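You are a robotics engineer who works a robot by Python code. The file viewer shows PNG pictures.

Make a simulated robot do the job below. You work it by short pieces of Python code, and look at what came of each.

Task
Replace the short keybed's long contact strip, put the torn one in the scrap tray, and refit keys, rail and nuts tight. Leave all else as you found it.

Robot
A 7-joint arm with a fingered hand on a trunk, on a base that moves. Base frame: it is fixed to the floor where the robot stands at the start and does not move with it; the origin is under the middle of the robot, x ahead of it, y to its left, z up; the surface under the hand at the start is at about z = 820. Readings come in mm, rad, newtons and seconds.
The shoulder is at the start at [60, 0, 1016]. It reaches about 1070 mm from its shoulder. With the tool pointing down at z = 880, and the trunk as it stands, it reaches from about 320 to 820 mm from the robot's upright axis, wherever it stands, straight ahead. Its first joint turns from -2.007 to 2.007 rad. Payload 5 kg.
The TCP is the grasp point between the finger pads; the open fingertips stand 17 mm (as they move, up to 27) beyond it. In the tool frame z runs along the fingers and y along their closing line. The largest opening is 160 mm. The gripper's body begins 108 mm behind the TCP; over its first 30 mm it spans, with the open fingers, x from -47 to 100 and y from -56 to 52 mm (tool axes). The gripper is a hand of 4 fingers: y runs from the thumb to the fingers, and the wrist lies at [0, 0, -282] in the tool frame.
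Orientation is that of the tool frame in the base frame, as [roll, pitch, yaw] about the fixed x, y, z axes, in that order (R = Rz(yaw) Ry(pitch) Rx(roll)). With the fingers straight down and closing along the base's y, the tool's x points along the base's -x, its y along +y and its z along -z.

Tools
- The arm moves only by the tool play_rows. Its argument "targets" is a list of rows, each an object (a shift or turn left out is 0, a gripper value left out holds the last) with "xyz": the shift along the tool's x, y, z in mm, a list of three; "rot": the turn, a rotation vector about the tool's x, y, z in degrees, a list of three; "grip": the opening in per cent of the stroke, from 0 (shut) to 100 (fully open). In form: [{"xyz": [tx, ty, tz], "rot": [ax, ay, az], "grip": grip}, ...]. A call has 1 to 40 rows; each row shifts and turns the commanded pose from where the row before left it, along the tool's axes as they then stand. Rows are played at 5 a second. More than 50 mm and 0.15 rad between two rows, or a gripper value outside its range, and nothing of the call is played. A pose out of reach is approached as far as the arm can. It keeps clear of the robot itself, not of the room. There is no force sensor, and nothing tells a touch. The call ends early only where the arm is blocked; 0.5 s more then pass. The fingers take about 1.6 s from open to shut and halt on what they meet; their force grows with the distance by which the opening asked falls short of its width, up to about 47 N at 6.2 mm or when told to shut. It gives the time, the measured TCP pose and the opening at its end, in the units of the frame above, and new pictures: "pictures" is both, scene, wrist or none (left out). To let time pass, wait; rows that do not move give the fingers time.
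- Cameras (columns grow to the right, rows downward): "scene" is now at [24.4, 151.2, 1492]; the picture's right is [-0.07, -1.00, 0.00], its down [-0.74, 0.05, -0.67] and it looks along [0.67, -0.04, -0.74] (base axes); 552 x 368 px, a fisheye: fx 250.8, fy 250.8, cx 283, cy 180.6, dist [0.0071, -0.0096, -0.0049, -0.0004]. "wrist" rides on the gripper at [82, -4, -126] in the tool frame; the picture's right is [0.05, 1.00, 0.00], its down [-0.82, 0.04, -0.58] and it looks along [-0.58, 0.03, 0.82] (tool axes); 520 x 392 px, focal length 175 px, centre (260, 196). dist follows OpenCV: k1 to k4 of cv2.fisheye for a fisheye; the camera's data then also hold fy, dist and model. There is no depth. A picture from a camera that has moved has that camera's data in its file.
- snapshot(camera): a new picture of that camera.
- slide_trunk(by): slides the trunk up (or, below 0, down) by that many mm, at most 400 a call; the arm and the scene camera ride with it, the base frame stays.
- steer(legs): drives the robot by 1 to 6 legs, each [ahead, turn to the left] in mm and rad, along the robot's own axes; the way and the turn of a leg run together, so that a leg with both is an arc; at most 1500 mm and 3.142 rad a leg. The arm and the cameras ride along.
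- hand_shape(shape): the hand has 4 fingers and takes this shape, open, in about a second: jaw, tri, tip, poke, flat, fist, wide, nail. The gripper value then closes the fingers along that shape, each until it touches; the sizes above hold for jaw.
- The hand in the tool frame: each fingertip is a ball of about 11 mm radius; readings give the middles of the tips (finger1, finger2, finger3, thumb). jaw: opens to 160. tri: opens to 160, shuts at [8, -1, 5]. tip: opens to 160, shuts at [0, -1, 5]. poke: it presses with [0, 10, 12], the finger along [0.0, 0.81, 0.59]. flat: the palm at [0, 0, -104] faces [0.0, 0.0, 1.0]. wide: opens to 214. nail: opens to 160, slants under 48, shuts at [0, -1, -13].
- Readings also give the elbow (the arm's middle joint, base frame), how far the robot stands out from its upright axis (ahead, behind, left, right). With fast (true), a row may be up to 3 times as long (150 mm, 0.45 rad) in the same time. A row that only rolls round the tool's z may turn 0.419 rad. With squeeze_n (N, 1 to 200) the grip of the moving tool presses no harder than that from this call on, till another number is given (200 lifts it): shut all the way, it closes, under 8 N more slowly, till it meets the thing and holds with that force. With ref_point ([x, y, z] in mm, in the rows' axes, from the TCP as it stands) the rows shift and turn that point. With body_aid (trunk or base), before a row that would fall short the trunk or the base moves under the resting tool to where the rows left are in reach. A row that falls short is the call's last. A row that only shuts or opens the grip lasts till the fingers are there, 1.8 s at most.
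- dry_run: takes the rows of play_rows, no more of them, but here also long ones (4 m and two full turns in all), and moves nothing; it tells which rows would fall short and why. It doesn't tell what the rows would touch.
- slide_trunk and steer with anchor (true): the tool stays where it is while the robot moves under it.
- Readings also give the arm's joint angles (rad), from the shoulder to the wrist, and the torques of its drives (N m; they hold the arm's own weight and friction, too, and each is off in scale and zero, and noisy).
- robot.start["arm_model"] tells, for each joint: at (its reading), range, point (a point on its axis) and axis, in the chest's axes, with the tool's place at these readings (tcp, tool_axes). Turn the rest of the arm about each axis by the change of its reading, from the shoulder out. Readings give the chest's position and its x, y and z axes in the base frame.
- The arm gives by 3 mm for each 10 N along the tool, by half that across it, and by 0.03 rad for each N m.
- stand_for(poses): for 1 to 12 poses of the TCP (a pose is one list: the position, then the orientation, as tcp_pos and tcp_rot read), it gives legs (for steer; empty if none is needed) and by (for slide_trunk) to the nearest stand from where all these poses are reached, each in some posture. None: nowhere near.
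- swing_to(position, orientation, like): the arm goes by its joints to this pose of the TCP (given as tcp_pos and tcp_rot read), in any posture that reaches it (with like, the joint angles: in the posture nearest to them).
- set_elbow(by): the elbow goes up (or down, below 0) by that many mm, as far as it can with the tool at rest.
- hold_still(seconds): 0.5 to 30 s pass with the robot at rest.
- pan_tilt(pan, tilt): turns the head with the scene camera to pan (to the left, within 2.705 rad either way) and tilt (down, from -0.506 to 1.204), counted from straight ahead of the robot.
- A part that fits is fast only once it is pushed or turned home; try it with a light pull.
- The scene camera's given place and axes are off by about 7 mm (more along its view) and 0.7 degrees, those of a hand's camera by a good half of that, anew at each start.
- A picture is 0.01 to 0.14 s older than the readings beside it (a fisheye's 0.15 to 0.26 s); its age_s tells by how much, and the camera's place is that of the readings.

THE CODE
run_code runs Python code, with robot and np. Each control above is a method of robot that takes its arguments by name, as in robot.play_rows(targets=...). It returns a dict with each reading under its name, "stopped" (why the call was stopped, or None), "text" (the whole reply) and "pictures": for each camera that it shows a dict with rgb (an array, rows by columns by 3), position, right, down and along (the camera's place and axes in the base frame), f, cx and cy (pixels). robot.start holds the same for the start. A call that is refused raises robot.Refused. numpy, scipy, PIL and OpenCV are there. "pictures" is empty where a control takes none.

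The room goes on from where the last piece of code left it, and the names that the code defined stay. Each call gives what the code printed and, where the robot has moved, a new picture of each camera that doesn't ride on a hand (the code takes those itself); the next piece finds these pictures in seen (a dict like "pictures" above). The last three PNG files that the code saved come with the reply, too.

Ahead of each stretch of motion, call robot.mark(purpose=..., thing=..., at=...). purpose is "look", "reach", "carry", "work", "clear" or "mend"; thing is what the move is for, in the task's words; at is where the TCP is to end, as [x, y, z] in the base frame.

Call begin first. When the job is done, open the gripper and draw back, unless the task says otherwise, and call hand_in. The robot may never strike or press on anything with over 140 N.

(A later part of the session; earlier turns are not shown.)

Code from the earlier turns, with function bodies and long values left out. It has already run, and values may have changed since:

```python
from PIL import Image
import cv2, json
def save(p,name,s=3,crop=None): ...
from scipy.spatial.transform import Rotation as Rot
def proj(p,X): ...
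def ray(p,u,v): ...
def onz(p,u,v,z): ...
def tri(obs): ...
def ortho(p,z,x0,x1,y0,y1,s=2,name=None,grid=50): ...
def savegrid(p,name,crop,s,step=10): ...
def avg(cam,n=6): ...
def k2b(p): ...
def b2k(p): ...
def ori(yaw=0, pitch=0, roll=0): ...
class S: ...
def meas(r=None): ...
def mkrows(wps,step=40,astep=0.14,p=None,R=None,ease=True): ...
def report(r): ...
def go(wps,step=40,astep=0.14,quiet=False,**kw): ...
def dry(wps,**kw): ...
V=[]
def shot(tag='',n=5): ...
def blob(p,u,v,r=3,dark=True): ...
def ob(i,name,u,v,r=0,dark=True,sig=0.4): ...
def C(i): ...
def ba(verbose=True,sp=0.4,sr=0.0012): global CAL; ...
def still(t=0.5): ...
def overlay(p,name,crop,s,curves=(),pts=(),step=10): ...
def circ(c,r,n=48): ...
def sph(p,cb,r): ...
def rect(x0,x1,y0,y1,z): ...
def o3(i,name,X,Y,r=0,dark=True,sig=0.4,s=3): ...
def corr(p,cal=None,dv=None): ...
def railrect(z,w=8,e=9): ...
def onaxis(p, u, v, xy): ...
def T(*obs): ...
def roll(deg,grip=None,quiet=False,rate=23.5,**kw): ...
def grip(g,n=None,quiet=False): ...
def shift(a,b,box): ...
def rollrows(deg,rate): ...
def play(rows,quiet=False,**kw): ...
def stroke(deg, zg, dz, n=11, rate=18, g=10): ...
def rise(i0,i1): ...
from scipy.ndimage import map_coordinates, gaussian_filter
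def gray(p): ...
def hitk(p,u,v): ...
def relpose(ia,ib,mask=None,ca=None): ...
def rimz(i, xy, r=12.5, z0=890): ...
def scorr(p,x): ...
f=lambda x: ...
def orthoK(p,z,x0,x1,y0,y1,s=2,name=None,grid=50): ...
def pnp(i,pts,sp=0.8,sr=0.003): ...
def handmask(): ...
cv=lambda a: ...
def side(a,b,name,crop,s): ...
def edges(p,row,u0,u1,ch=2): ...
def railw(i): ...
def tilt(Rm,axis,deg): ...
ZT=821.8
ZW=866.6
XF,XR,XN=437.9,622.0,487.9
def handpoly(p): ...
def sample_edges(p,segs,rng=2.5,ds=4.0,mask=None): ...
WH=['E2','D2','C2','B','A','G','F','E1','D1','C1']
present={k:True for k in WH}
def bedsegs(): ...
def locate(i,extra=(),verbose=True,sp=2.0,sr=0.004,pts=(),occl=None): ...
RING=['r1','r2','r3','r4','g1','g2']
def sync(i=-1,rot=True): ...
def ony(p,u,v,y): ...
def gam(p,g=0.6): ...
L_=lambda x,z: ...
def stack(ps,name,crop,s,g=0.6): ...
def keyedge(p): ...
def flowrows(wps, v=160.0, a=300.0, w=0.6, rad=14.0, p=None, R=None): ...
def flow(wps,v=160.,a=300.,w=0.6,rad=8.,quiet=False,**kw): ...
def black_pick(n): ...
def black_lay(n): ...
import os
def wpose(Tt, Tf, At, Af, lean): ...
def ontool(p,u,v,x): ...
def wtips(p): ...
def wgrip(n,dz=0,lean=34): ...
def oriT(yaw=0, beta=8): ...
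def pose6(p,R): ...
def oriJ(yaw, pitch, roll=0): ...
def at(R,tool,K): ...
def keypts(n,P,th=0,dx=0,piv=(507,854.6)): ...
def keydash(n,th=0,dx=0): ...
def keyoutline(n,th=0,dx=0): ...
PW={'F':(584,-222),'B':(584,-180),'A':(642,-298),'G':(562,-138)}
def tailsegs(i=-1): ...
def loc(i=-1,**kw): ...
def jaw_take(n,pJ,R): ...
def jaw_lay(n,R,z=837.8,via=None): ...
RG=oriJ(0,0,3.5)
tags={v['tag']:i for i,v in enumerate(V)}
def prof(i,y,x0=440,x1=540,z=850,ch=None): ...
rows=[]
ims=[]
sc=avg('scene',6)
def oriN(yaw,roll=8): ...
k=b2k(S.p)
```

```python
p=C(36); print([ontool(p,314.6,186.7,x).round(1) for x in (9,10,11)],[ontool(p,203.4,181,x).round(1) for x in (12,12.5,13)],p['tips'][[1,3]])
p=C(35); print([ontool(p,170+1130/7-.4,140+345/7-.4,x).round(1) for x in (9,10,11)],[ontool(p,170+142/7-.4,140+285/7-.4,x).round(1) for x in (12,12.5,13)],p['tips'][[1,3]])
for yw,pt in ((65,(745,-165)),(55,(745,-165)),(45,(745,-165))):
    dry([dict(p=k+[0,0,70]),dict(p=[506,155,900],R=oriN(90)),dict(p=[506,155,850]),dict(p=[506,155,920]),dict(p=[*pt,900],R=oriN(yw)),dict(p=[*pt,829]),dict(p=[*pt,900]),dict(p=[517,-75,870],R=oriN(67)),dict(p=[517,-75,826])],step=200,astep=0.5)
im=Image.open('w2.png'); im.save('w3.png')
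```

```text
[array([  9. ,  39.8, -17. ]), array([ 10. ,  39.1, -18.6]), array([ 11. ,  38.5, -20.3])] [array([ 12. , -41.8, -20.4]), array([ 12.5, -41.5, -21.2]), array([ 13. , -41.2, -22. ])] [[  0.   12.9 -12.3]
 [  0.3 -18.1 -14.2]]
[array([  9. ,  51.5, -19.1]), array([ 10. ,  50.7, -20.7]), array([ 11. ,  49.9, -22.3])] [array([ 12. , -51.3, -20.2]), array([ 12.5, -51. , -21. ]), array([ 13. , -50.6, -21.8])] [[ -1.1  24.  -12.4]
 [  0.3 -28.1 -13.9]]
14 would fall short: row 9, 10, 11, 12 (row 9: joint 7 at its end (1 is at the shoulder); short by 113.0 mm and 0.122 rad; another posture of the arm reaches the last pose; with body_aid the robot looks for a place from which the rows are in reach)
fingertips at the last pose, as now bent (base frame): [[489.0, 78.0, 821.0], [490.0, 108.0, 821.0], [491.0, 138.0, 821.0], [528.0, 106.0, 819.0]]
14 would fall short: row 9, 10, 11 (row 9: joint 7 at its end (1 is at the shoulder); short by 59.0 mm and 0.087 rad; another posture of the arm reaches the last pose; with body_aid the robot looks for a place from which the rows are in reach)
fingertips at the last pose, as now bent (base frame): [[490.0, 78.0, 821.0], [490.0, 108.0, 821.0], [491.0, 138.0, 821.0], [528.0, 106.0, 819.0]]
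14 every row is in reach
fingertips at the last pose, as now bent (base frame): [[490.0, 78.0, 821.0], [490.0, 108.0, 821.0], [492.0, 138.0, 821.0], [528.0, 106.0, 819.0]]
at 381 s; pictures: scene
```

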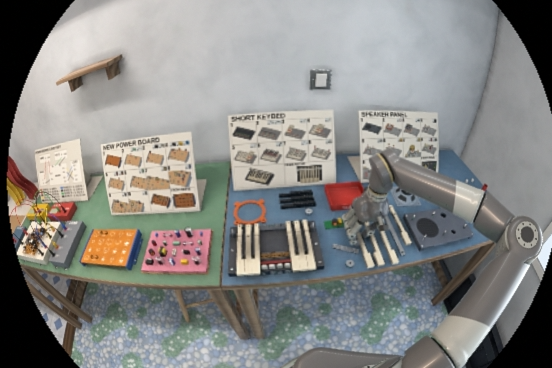

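View /workdir/runs/start0/w3.png

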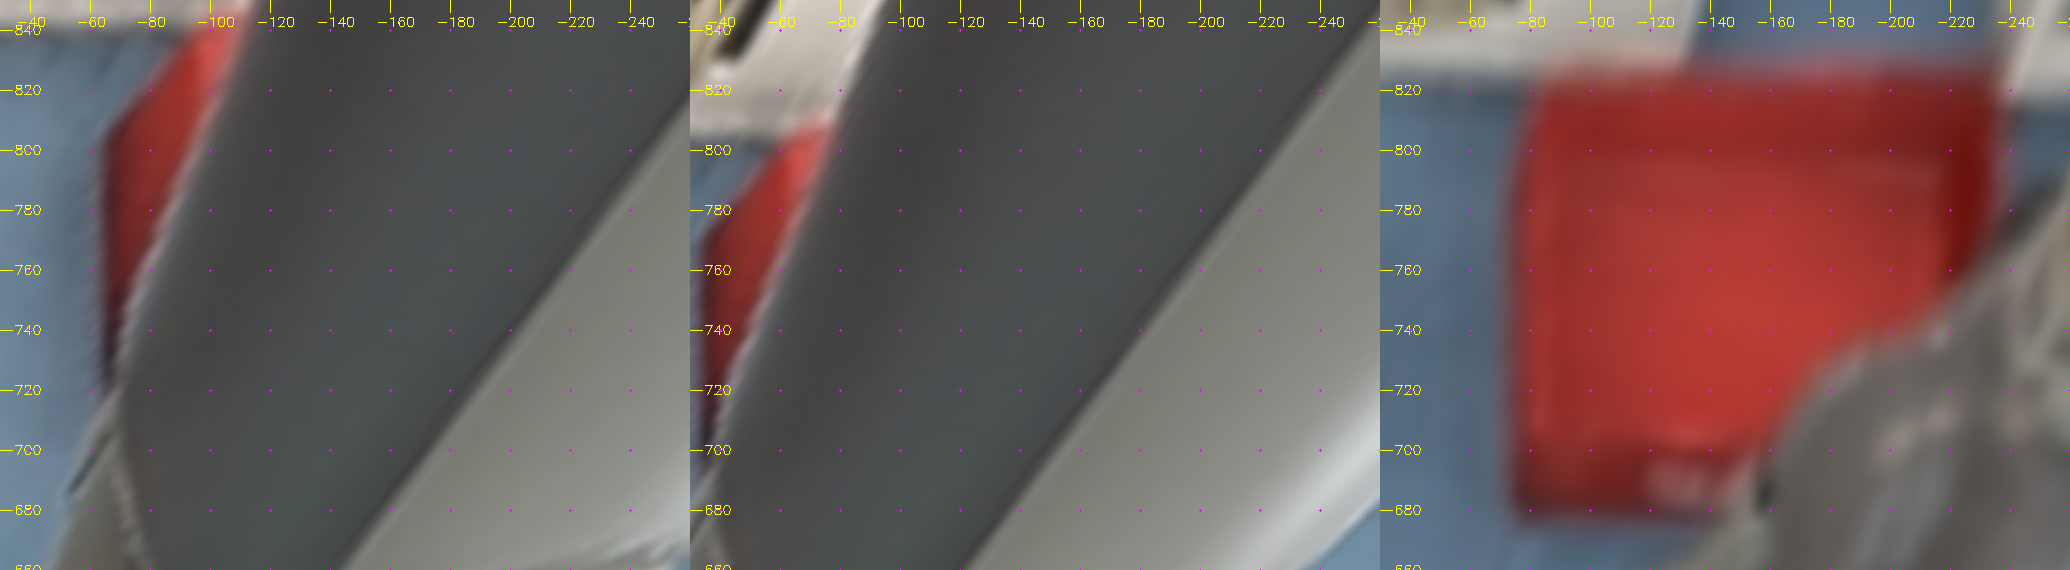

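```python
RN=oriN(90,6.5); SC=np.array([506.4,155.2])
robot.mark(purpose='reach',thing='torn contact strip',at=list(k2b([*SC,851])))
r=flow([dict(p=[*PW['G'],895],v=120),dict(p=[*SC,915],R=RN)],v=240,a=400,w=0.72)
r=robot.hand_shape(shape='nail'); S.last=r
r=flow([dict(p=[*SC,866],g=10)],v=40,a=150); print(r['fingertips'])
shot('strip pre',5); p=loc()
print([b2k(p['tp']+p['tR']@t).round(1) for t in p['tips']])
overlay(gam(p,0.7),'w1.png',(160,90,380,270),7,[rect(498.2,514.5,111.2,199.2,850.7)]+[circ([506.4,155.2+13*j,854.7],4.5) for j in (-3,-2,-1,0,1,2,3)],step=20)
```

```text
t 384.9 K [504.6 155.7 914.4] err [-1.8  0.5 -0.6] rot err [0.63 0.01 0.39] w 20.2 stop None q [0.305, 1.033, 1.599, 1.82, -1.504, 1.822, -2.587]
t 387.9 K [504.1 154.7 866.2] err [-2.3 -0.5  0.2] rot err [0.63 0.12 0.27] w 40.6 stop None q [0.297, 1.103, 1.546, 1.869, -1.553, 1.745, -2.517]
[[29.8, 123.5, -13.9], [-0.2, 21.6, -12.3], [-29.8, 126.0, -14.8], [0.0, -37.6, -8.9]]
strip pre 168 0 res 0.2 tcp [504.21 154.52 865.14] d [ 0.09 -0.19 -1.06] [ 0.91 -0.63 -0.59]
[array([382.7, 124.7, 891.1]), array([484. , 154.4, 879.6]), array([380.6, 184.2, 893.8]), array([542.5, 154.2, 870.1])]
at 388 s; pictures: scene, w1.png
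```

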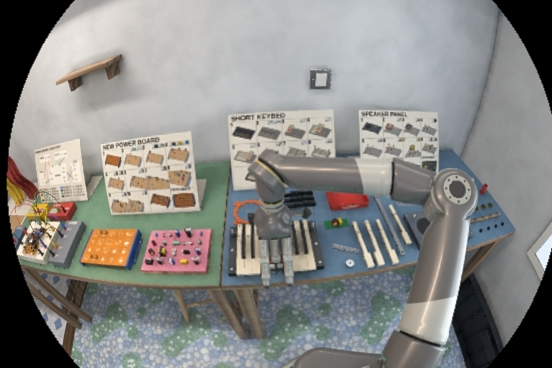

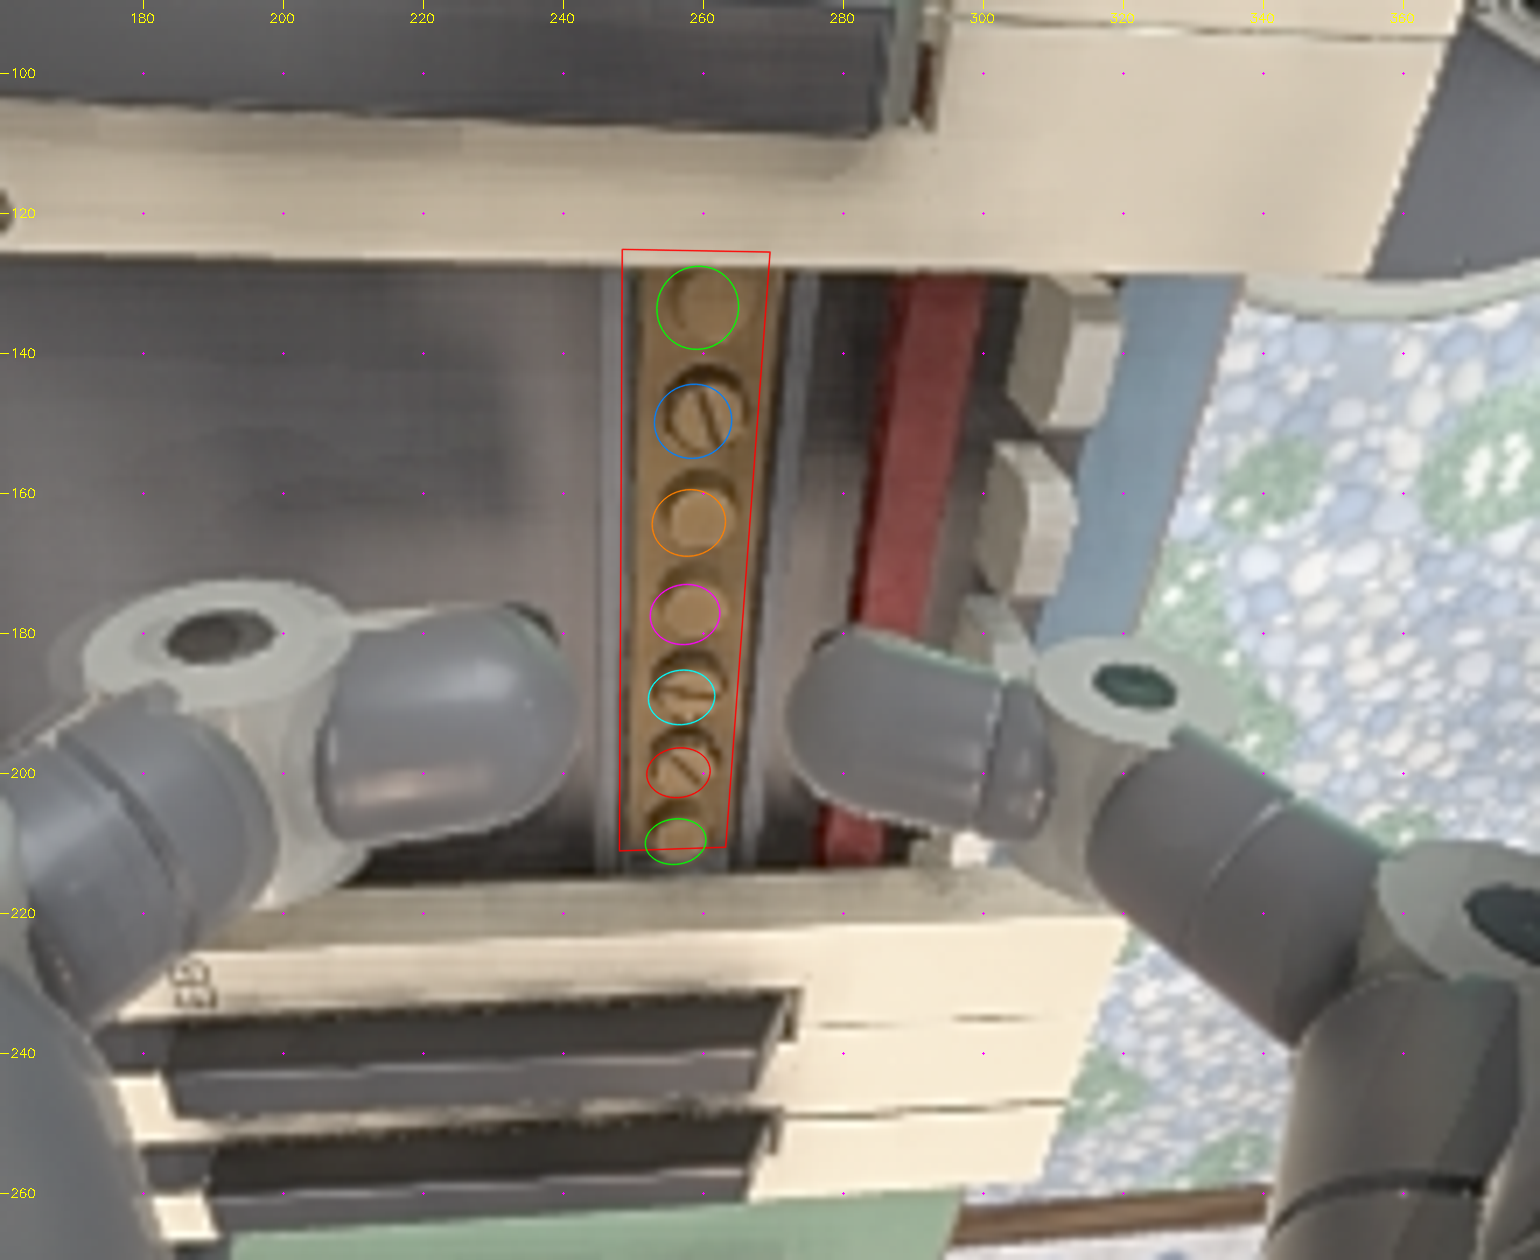

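```python
r=robot.snapshot(camera='wrist'); print({k_:r[k_] for k_ in r if k_ in('time','fingertips','width')})
if 'fingertips' in r: S.last=r
shot('strip pre2',6)
def chansegs(strip=True):
    s=[([493.5,113,850],[493.5,197,850],[1,0,0]),([496.6,113,850],[496.6,197,850],[-1,0,0]),([515.8,113,850],[515.8,197,850],[1,0,0]),([518.8,113,850],[518.8,197,850],[-1,0,0])]
    s+=[([XF+2,109.3,ZW],[590,109.3,ZW],[0,-1,0]),([XF+2,201.1,ZW],[590,201.1,ZW],[0,1,0])]
    return s
p=locate(-1,extra=chansegs(),pts=RING)
cur=[rect(498.2,514.5,111.2,199.2,850.7),rect(493.5,518.8,108,202,850),keyoutline('C2'),keyoutline('E1'),rect(475,484,100,210,854.4)]
overlay(gam(p,0.7),'w1.png',(160,90,380,270),7,cur+[circ([506.4,155.2+13*j,854.7],4.5) for j in (-3,-2,-1,0,1,2,3)],step=20)
overlay(gam(p,0.7),'w2.png',(0,0,520,320),3,[keyoutline(n) for n in WH if present[n]],step=40)
```

```text
{}
strip pre2 211 0 res 0.19 tcp [505.9  155.03 865.77] d [ 1.79  0.32 -0.43] [-0.25  0.35 -0.05]
at 388 s; pictures: w1.png, w2.png
```

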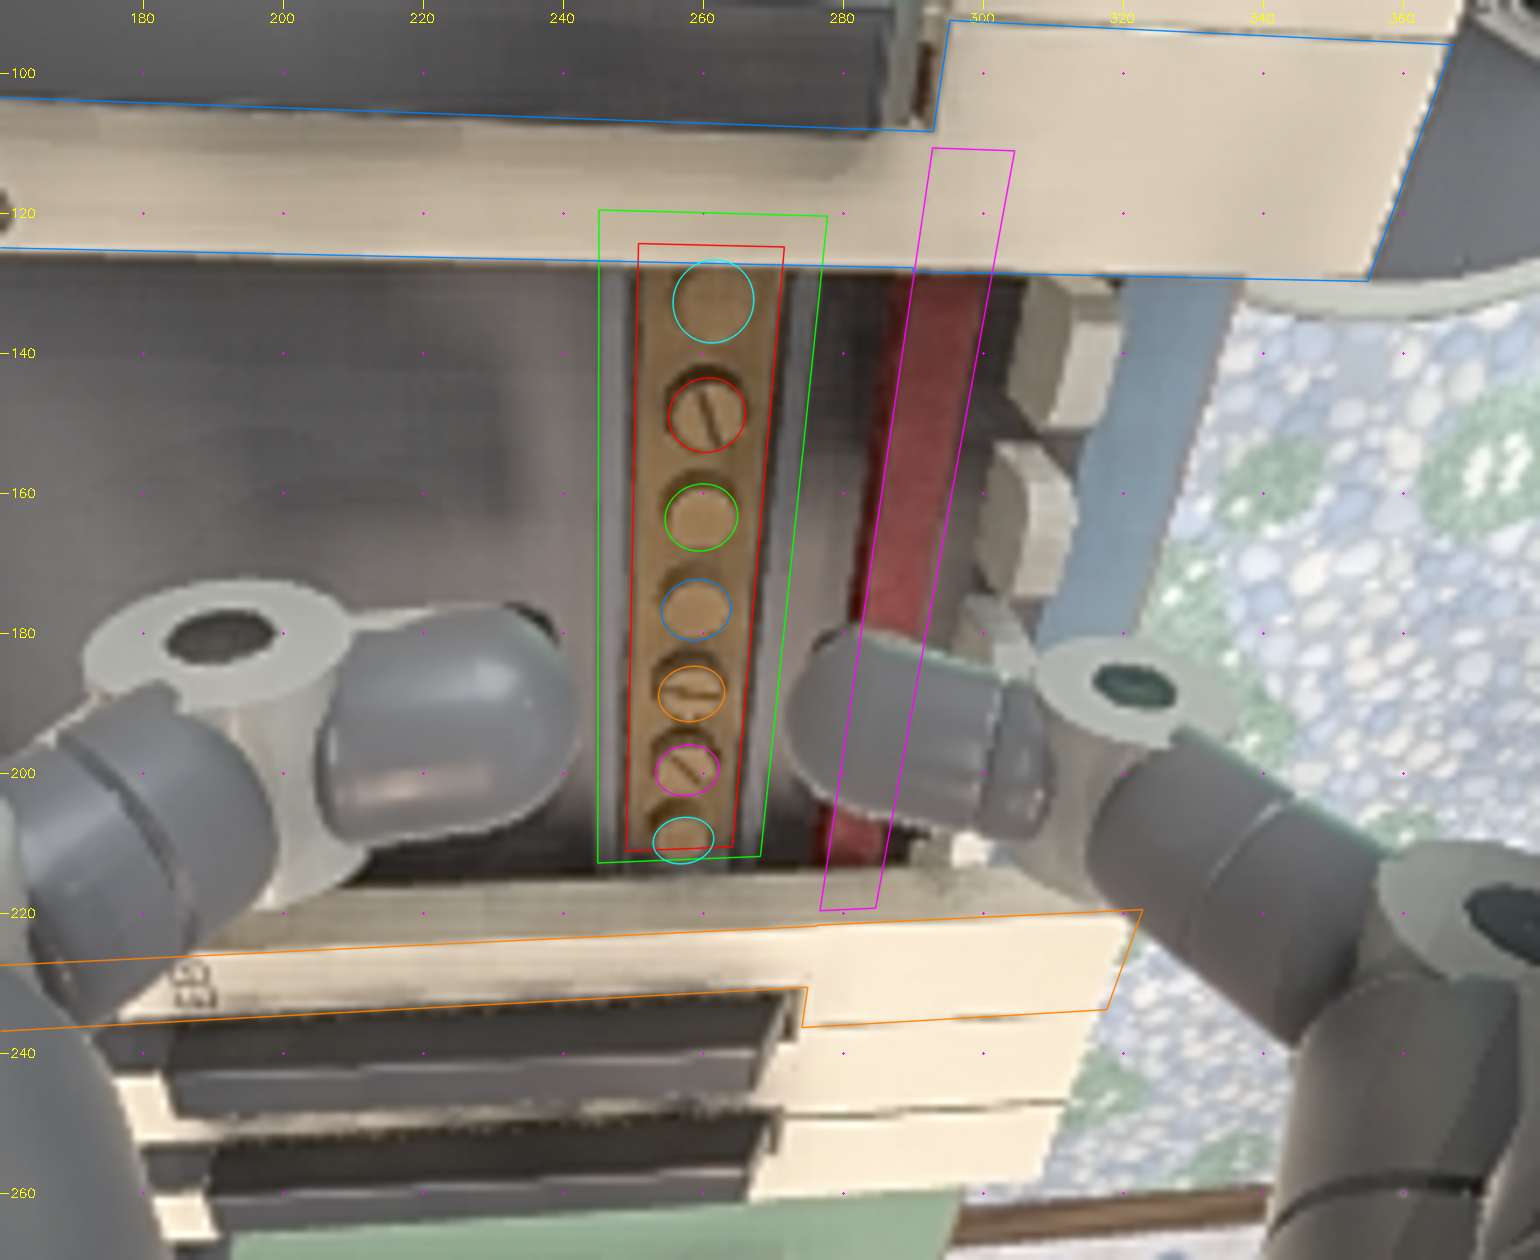

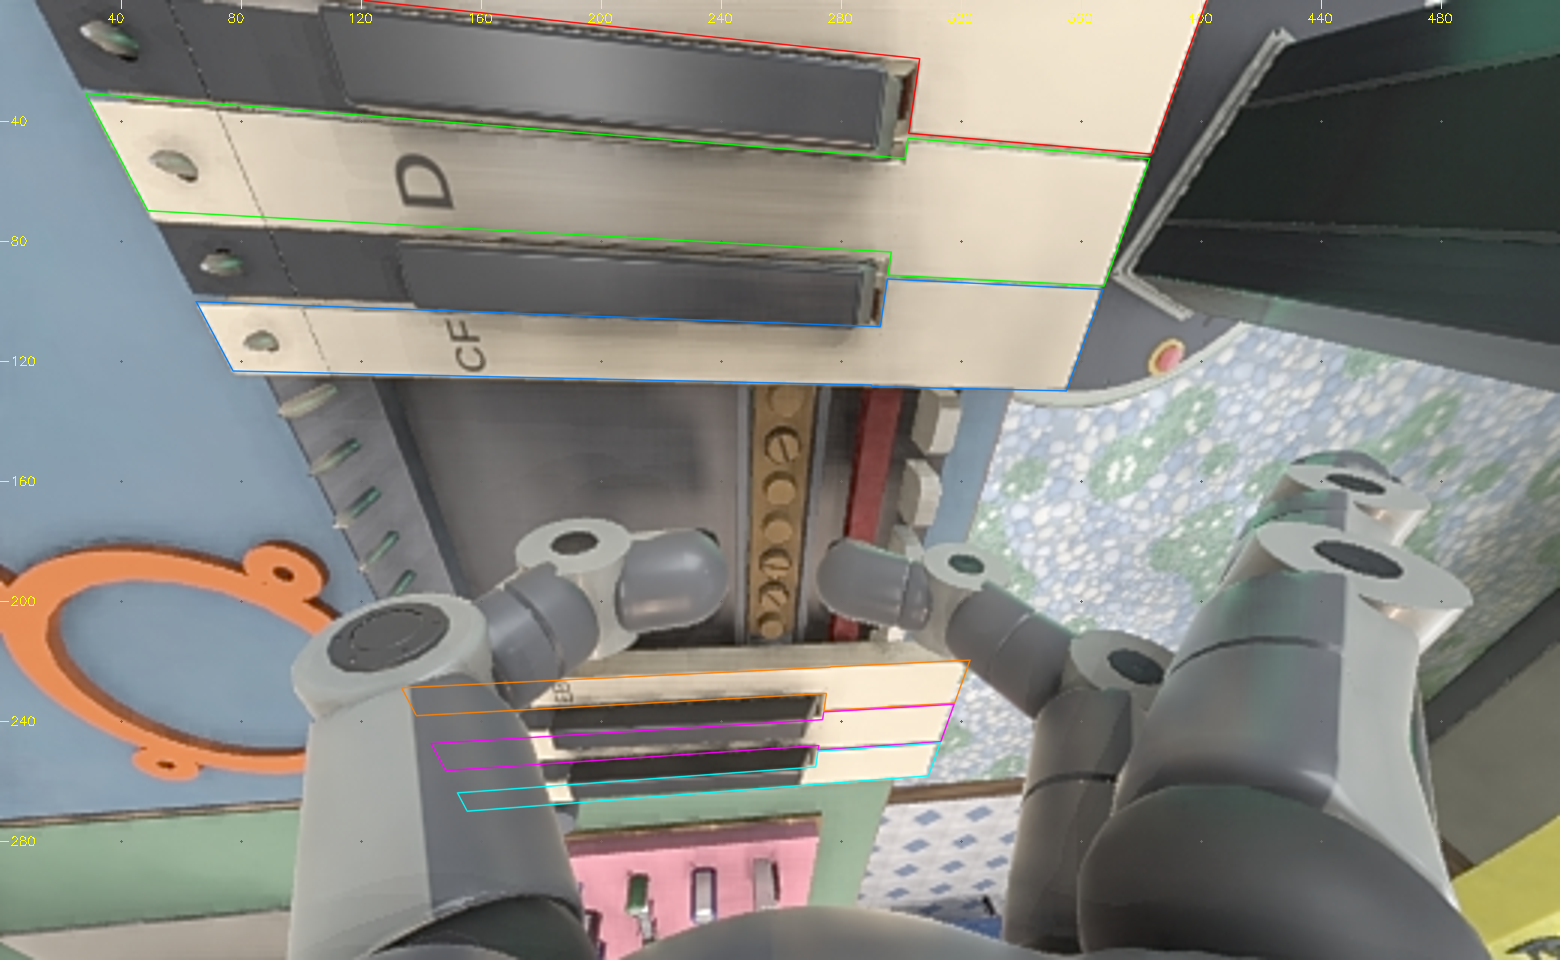

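```python
sync(-1,rot=True)
pS=np.array([505.4,155.2,851.0])
r=flow([dict(p=pS+[0,0,1.5],R=RN)],v=18,a=100); print(r['fingertips'])
shot('strip open',6); p=locate(-1,extra=chansegs(),pts=RING)
print([b2k(p['tp']+p['tR']@t).round(1) for t in p['tips']])
overlay(gam(p,0.7),'w1.png',(190,120,350,240),9,[rect(498.2,514.5,111.2,199.2,850.7)]+[circ([506.4,155.2+13*j,854.7],4.5) for j in (-1,0,1)],step=20)
```

```text
t 389.9 K [505.9 155.7 853.1] err [0.5 0.5 0.6] rot err [ 0.11 -0.16 -0.07] w 14.7 stop None q [0.284, 1.122, 1.531, 1.88, -1.58, 1.737, -2.489]
[[29.9, 125.0, -14.9], [0.1, 18.1, -12.0], [-29.4, 123.8, -14.9], [0.4, -21.0, -14.1]]
strip open 182 1 res 0.2 tcp [505.78 155.89 852.74] d [-0.07  0.21 -0.36] [-0.26  0.11 -0.18]
[array([383.1, 126.6, 881.6]), array([489.1, 155.9, 866.7]), array([384.6, 185.9, 881.4]), array([528.2, 155.4, 864.4])]
at 390 s; pictures: scene, w1.png
```

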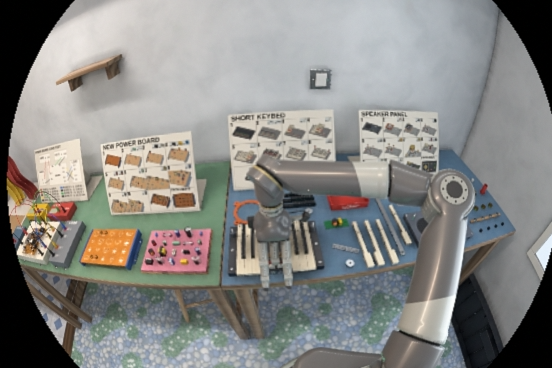

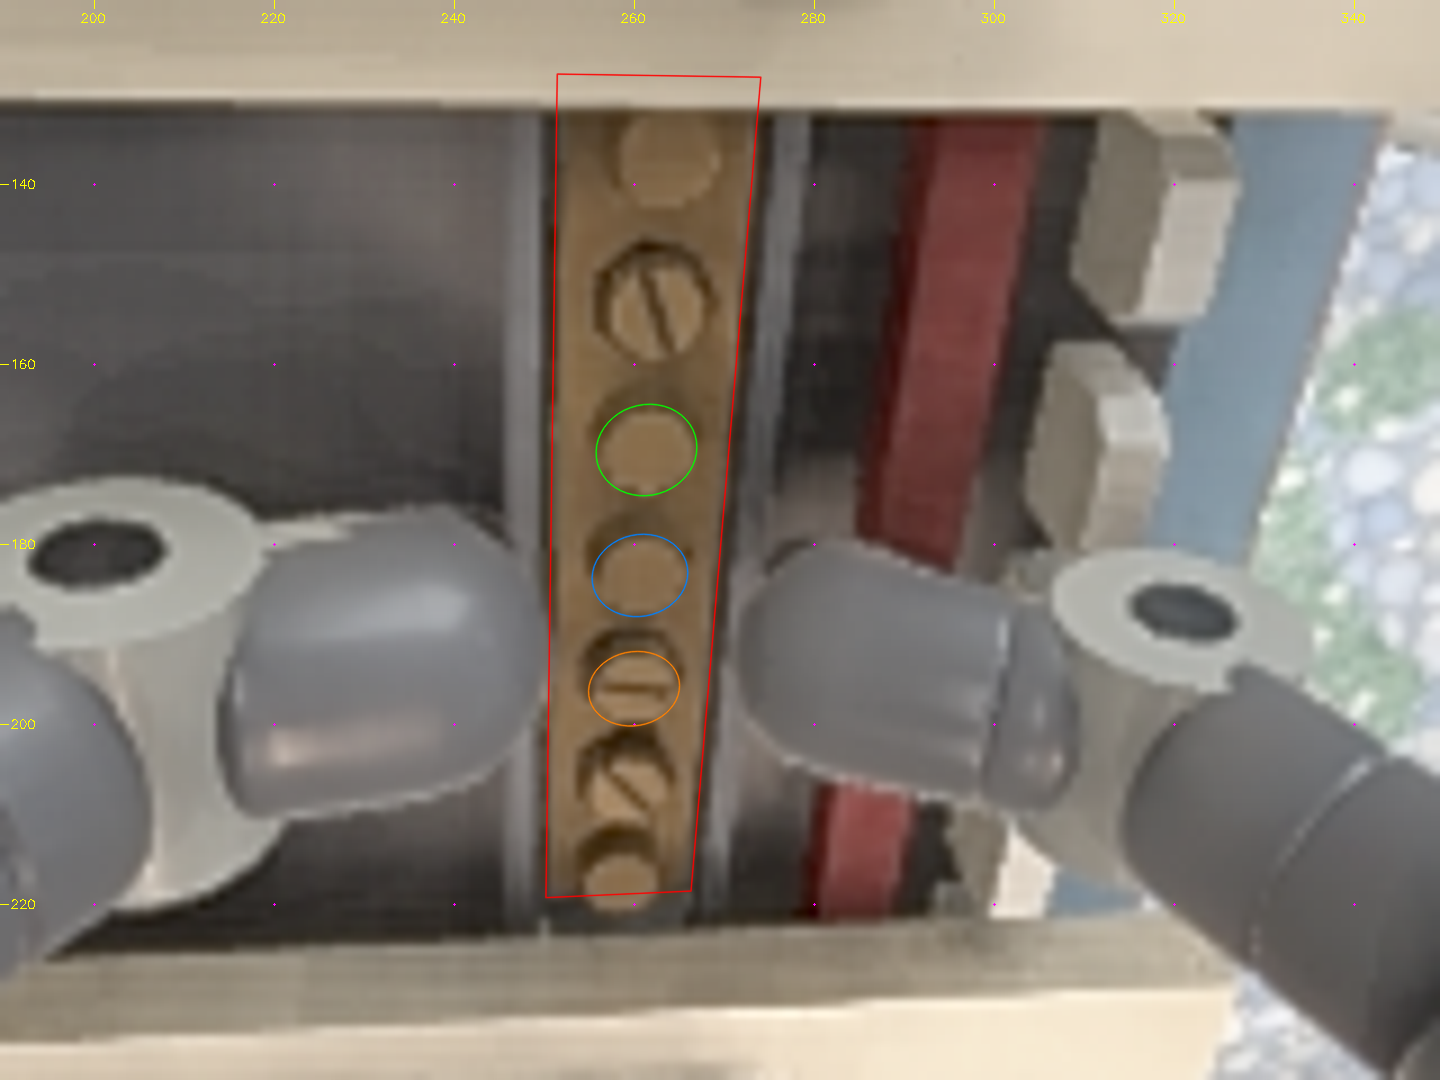

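```python
p=C(-1)
def ontz(p,u,v,z):
    o=p['tR'].T@(p['position']-p['tp']); d=p['tR'].T@ray(p,u,v); return o+d*(z-o[2])/d[2]
for nm,uv in (('th a',(245.3,179)),('th b',(239.5,175.7)),('f a',(274.7,183)),('f b',(279.5,179.7))): print(nm,[ontz(p,*uv,z).round(1) for z in (-4,-2,0)])
savegrid(gam(p,1.0),'w1.png',(225,165,295,210),20,5)
savegrid(gam(V[-2],1.0),'w2.png',(220,165,290,210),20,5)
savegrid(gam(V[43],1.0),'w3.png',(225,165,295,210),20,5)
```

```text
th a [array([  5.6, -13.1,  -4. ]), array([  4.4, -13.2,  -2. ]), array([  3.2, -13.4,   0. ])]
th b [array([  8.4, -17.7,  -4. ]), array([  7.3, -18. ,  -2. ]), array([  6.1, -18.2,   0. ])]
f a [array([ 2.9, 11.2, -4. ]), array([ 1.7, 11.4, -2. ]), array([ 0.5, 11.7,  0. ])]
f b [array([ 6.2, 14.8, -4. ]), array([ 5.1, 15.1, -2. ]), array([ 3.9, 15.4,  0. ])]
at 390 s; pictures: w1.png, w2.png, w3.png
```

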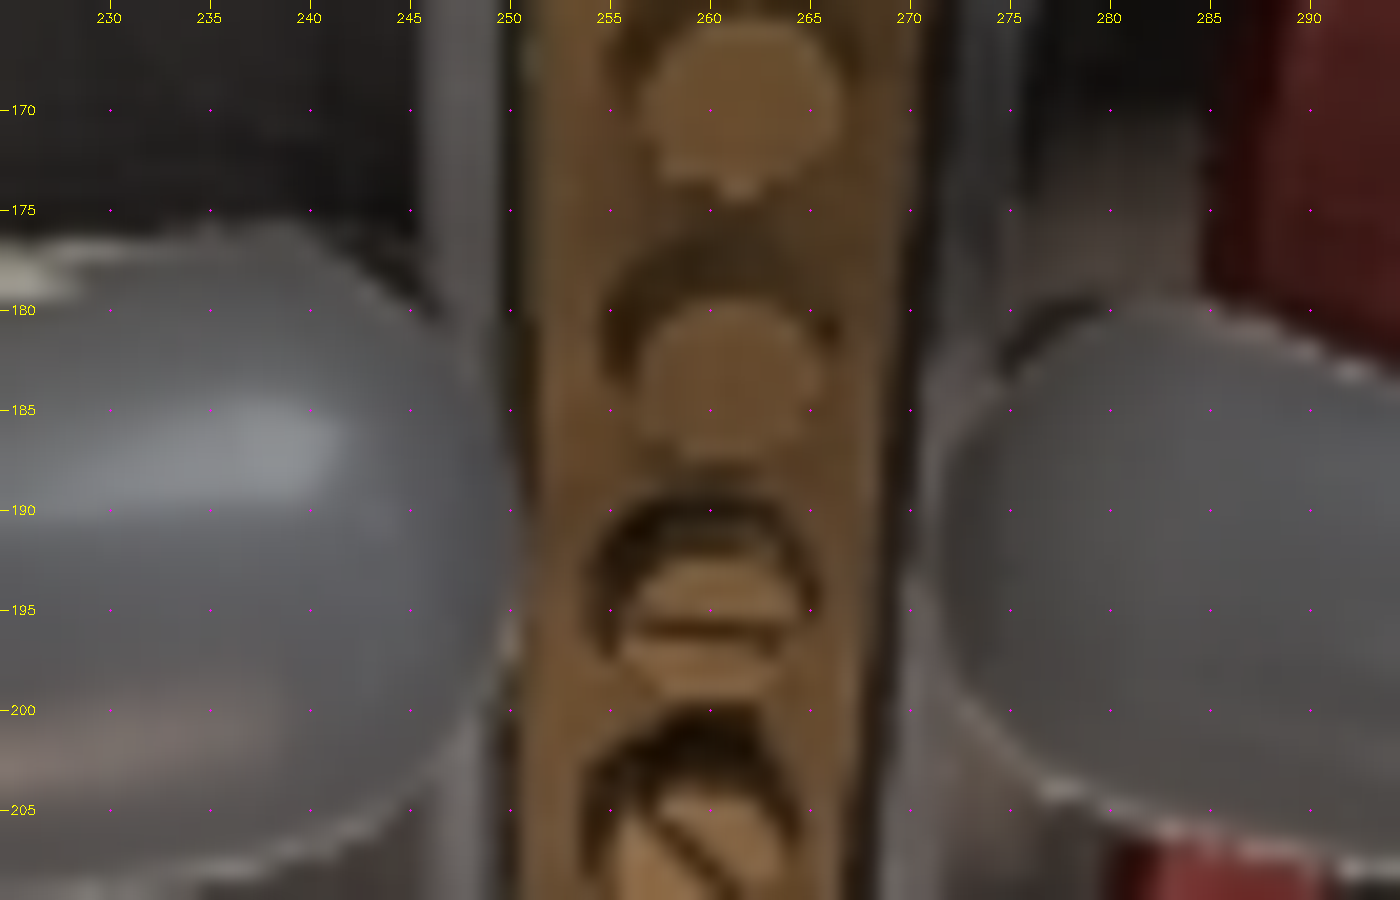

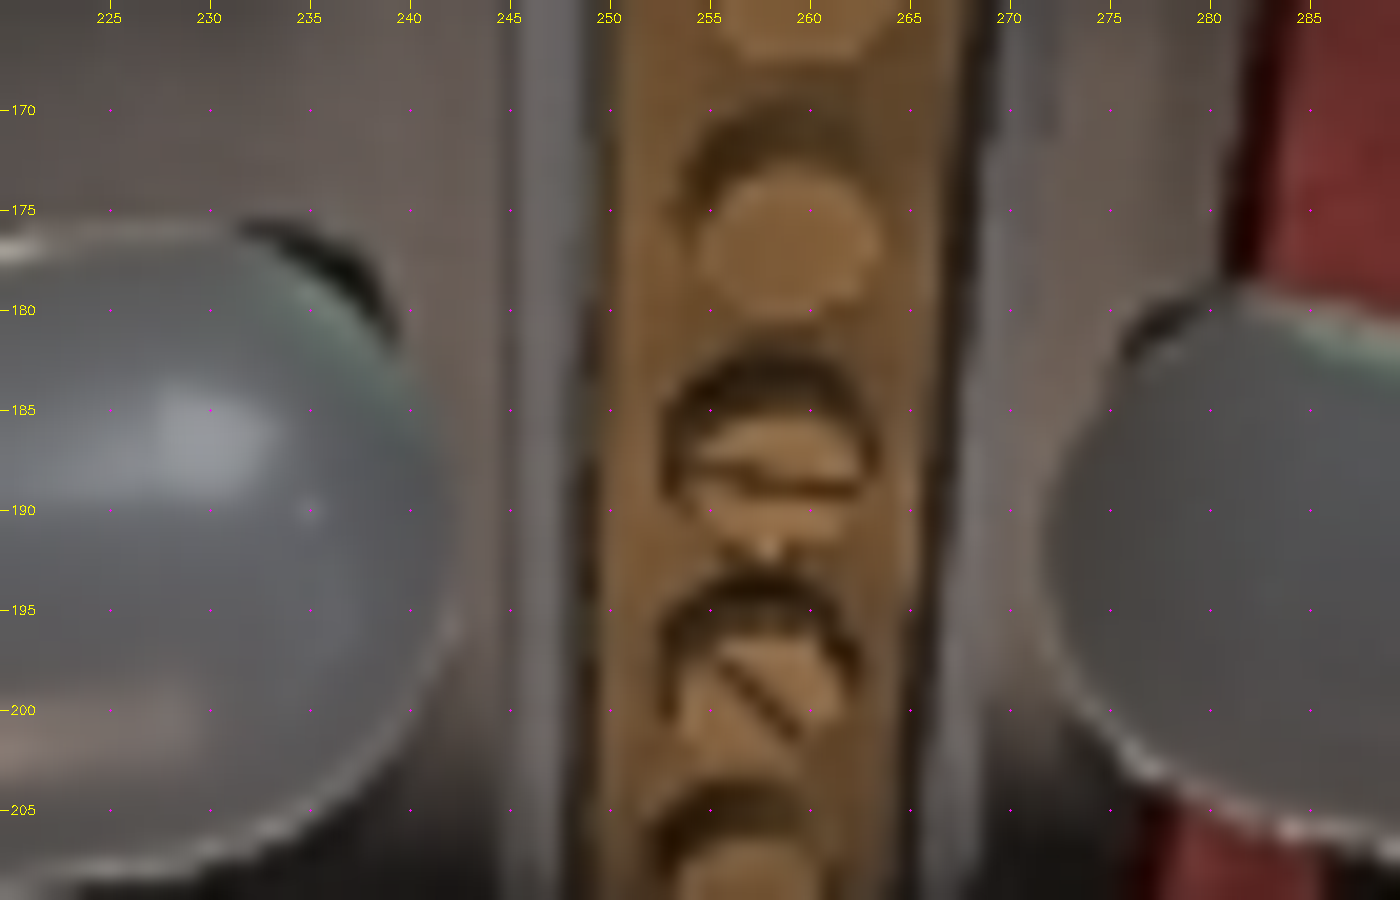

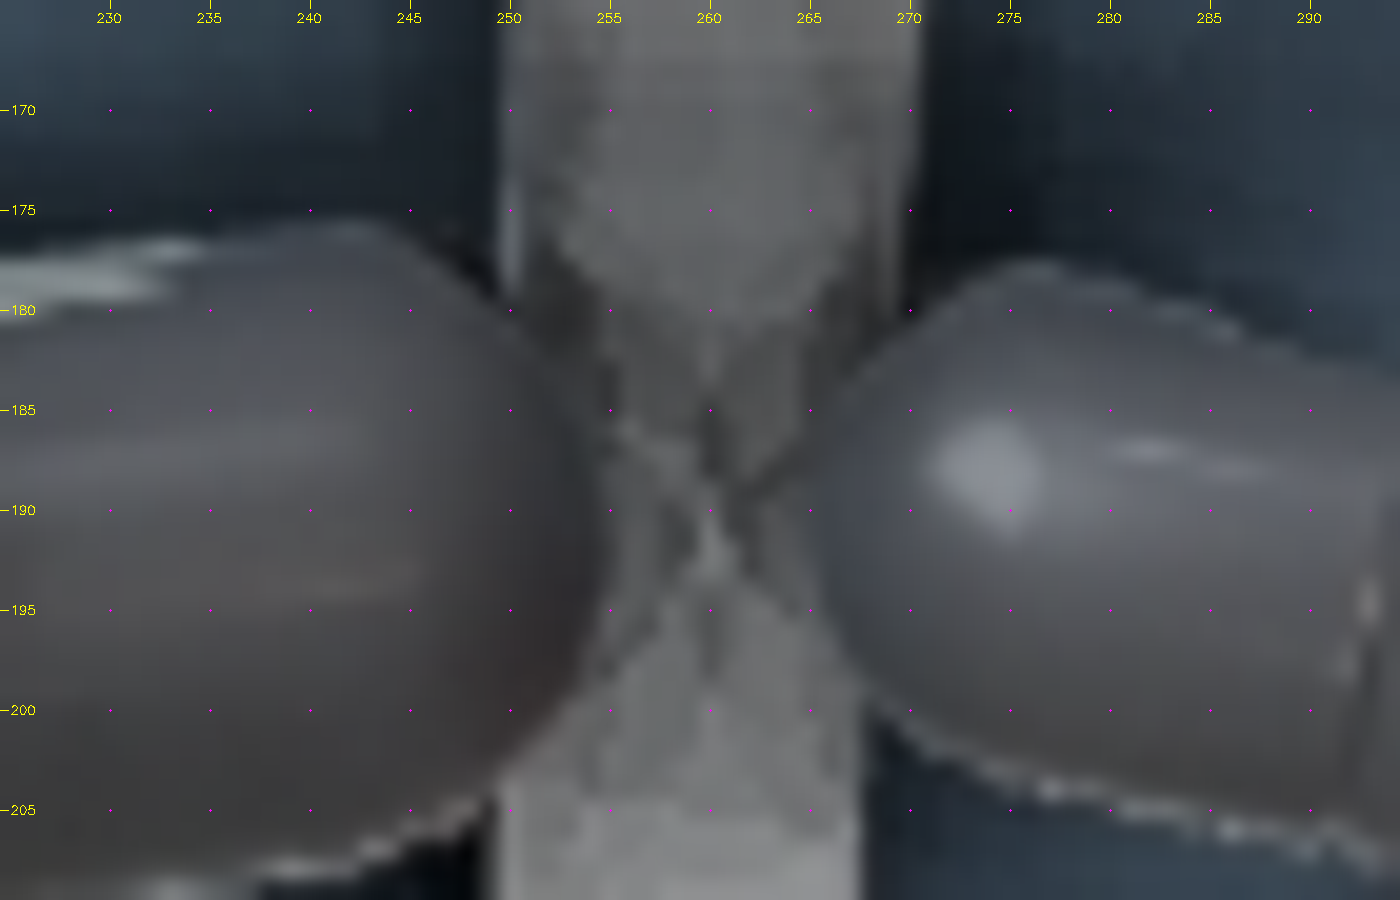

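```python
sync(-1,rot=False)
r=go([dict(p=[505.4,155.3,849.6],g=6,step=1.1)])
r=play([{'grip':0}]+[{}]*3,squeeze_n=14); print(r['fingertips'],r['joint torques'])
shot('strip grip',6); p=locate(-1,extra=chansegs(),pts=RING)
print([b2k(p['tp']+p['tR']@t).round(1) for t in p['tips']])
overlay(gam(p,0.7),'w1.png',(190,120,350,240),9,[rect(498.2,514.5,111.2,199.2,850.7)]+[circ([506.4,155.2+13*j,854.7],4.5) for j in (-1,)],step=20)
```

```text
t 390.9 K [505.1 153.8 849. ] err [-0.3 -1.5 -0.6] rot err [-0.   -0.16 -0.07] w 7.2 stop None q [0.284, 1.126, 1.527, 1.883, -1.581, 1.73, -2.484]
t 392.8 K [504.9 153.9 849.5] err [-0.5 -1.4 -0.1] rot err [-0.   -0.16 -0.07] w 0.2 stop None q [0.286, 1.124, 1.527, 1.883, -1.581, 1.73, -2.484]
[[29.4, 96.9, 4.0], [0.3, 10.0, -10.8], [-29.9, 97.7, 3.1], [0.2, -13.8, -12.8]] [-0.35, -21.27, 8.24, -2.38, 0.08, -0.01, 0.16]
strip grip 174 2 res 0.23 tcp [505.41 155.34 849.64] d [0.52 1.44 0.14] [-0.17  0.18 -0.1 ]
[array([408.6, 126.2, 856.7]), array([496.7, 155.1, 861.5]), array([408.1, 185.6, 857.6]), array([520.6, 155.1, 860.8])]
at 393 s; pictures: scene, w1.png
```

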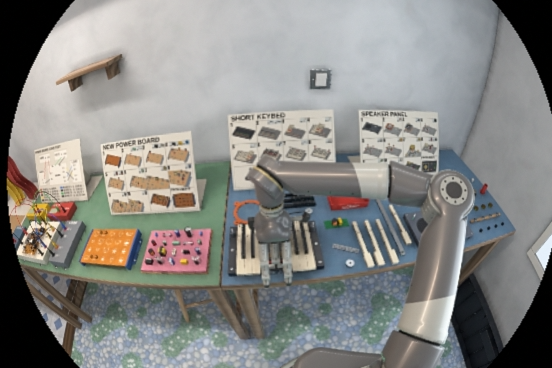

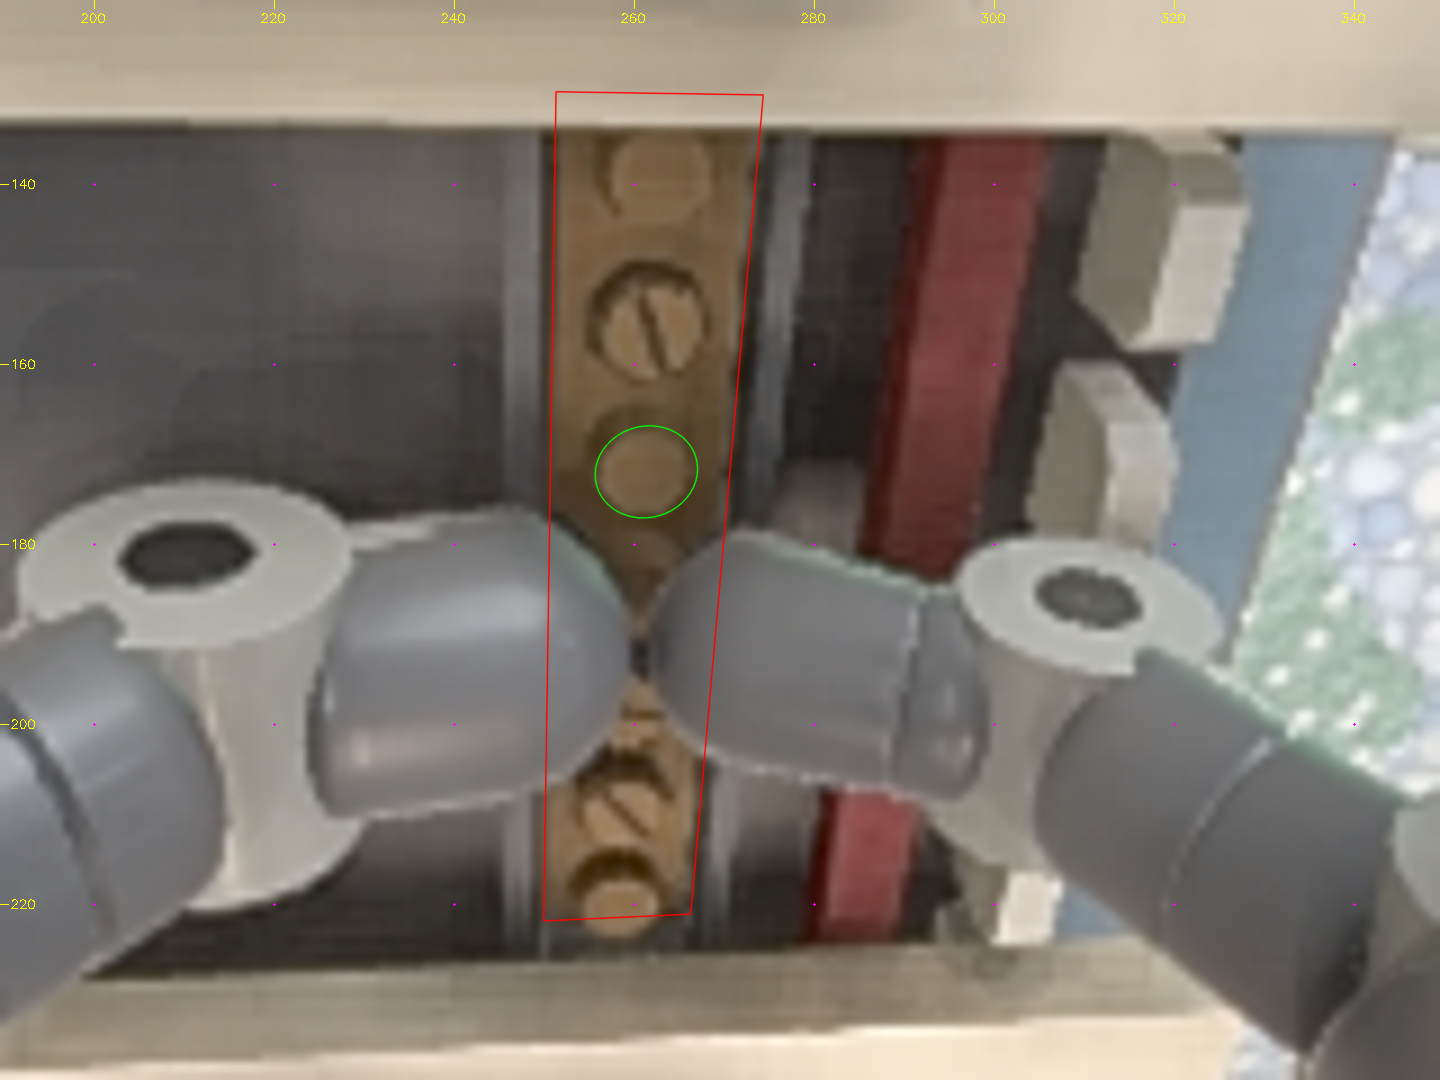

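```python
k=b2k(S.p)
robot.mark(purpose='work',thing='torn contact strip',at=list(k2b(k+[0,0,25])))
r=go([dict(p=k+[0,0,7],step=1.75)]); print(r['fingertips'],r['joint torques'])
shot('strip up7',6); p=locate(-1,extra=chansegs(),pts=RING)
side(gam(V[-2],0.7),gam(V[-1],0.7),'w1.png',(220,115,310,235),9)
```

```text
t 393.9 K [503.9 154.9 856.7] err [-1.5 -0.4  0.1] rot err [-0.   -0.16 -0.07] w 0.2 stop None q [0.29, 1.114, 1.534, 1.881, -1.573, 1.738, -2.492]
[[30.1, 95.2, 4.4], [0.3, 10.0, -10.8], [-30.6, 95.5, 4.2], [0.2, -13.8, -12.8]] [-1.2, -22.04, 8.33, -1.98, 0.44, 0.15, 0.18]
strip up7 161 2 res 0.21 tcp [504.98 154.86 855.82] d [ 1.11 -0.05 -0.88] [-0.14  0.11 -0.07]
at 394 s; pictures: scene, w1.png
```

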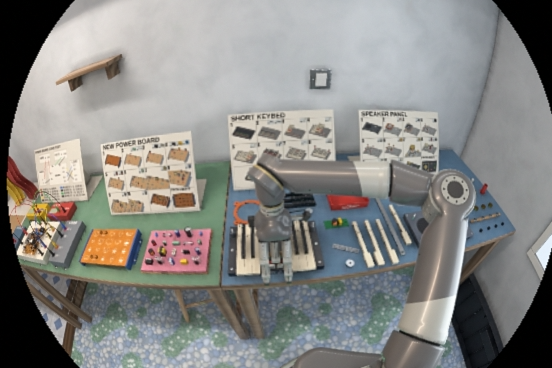

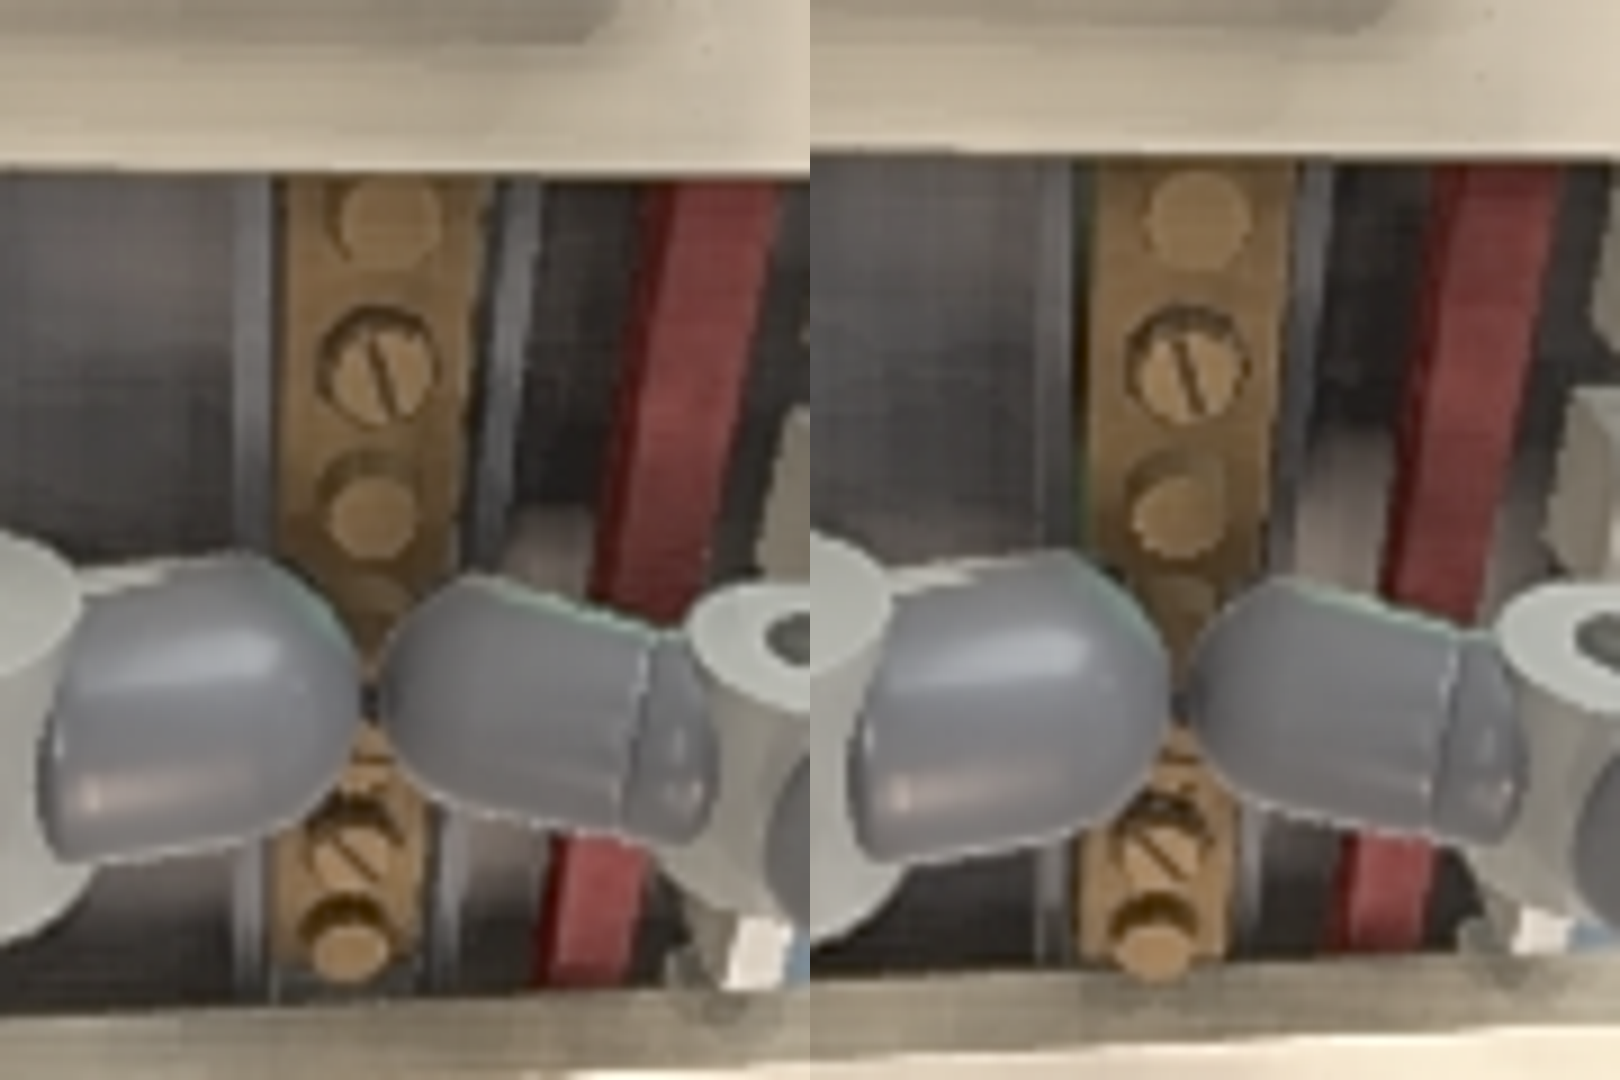

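```python
k=b2k(S.p); iOld=len(V)-1
r=flow([dict(p=[505.8,155.5,874],v=22),dict(p=[512,153,900],v=70)],a=150,rad=3)
shot('strip up',6); p=C(-1)
overlay(gam(p,0.65),'w1.png',(190,90,350,250),9,[],step=20)
sc=avg('scene',6); savegrid(sc,'s1.png',(235,215,325,285),12)
```

```text
t 396.0 K [510.2 152.  898.8] err [-1.8 -1.  -1.2] rot err [-0.   -0.16 -0.07] w 0.2 stop None q [0.298, 1.056, 1.578, 1.822, -1.534, 1.81, -2.571]
at 396 s; pictures: scene, w1.png, s1.png
```

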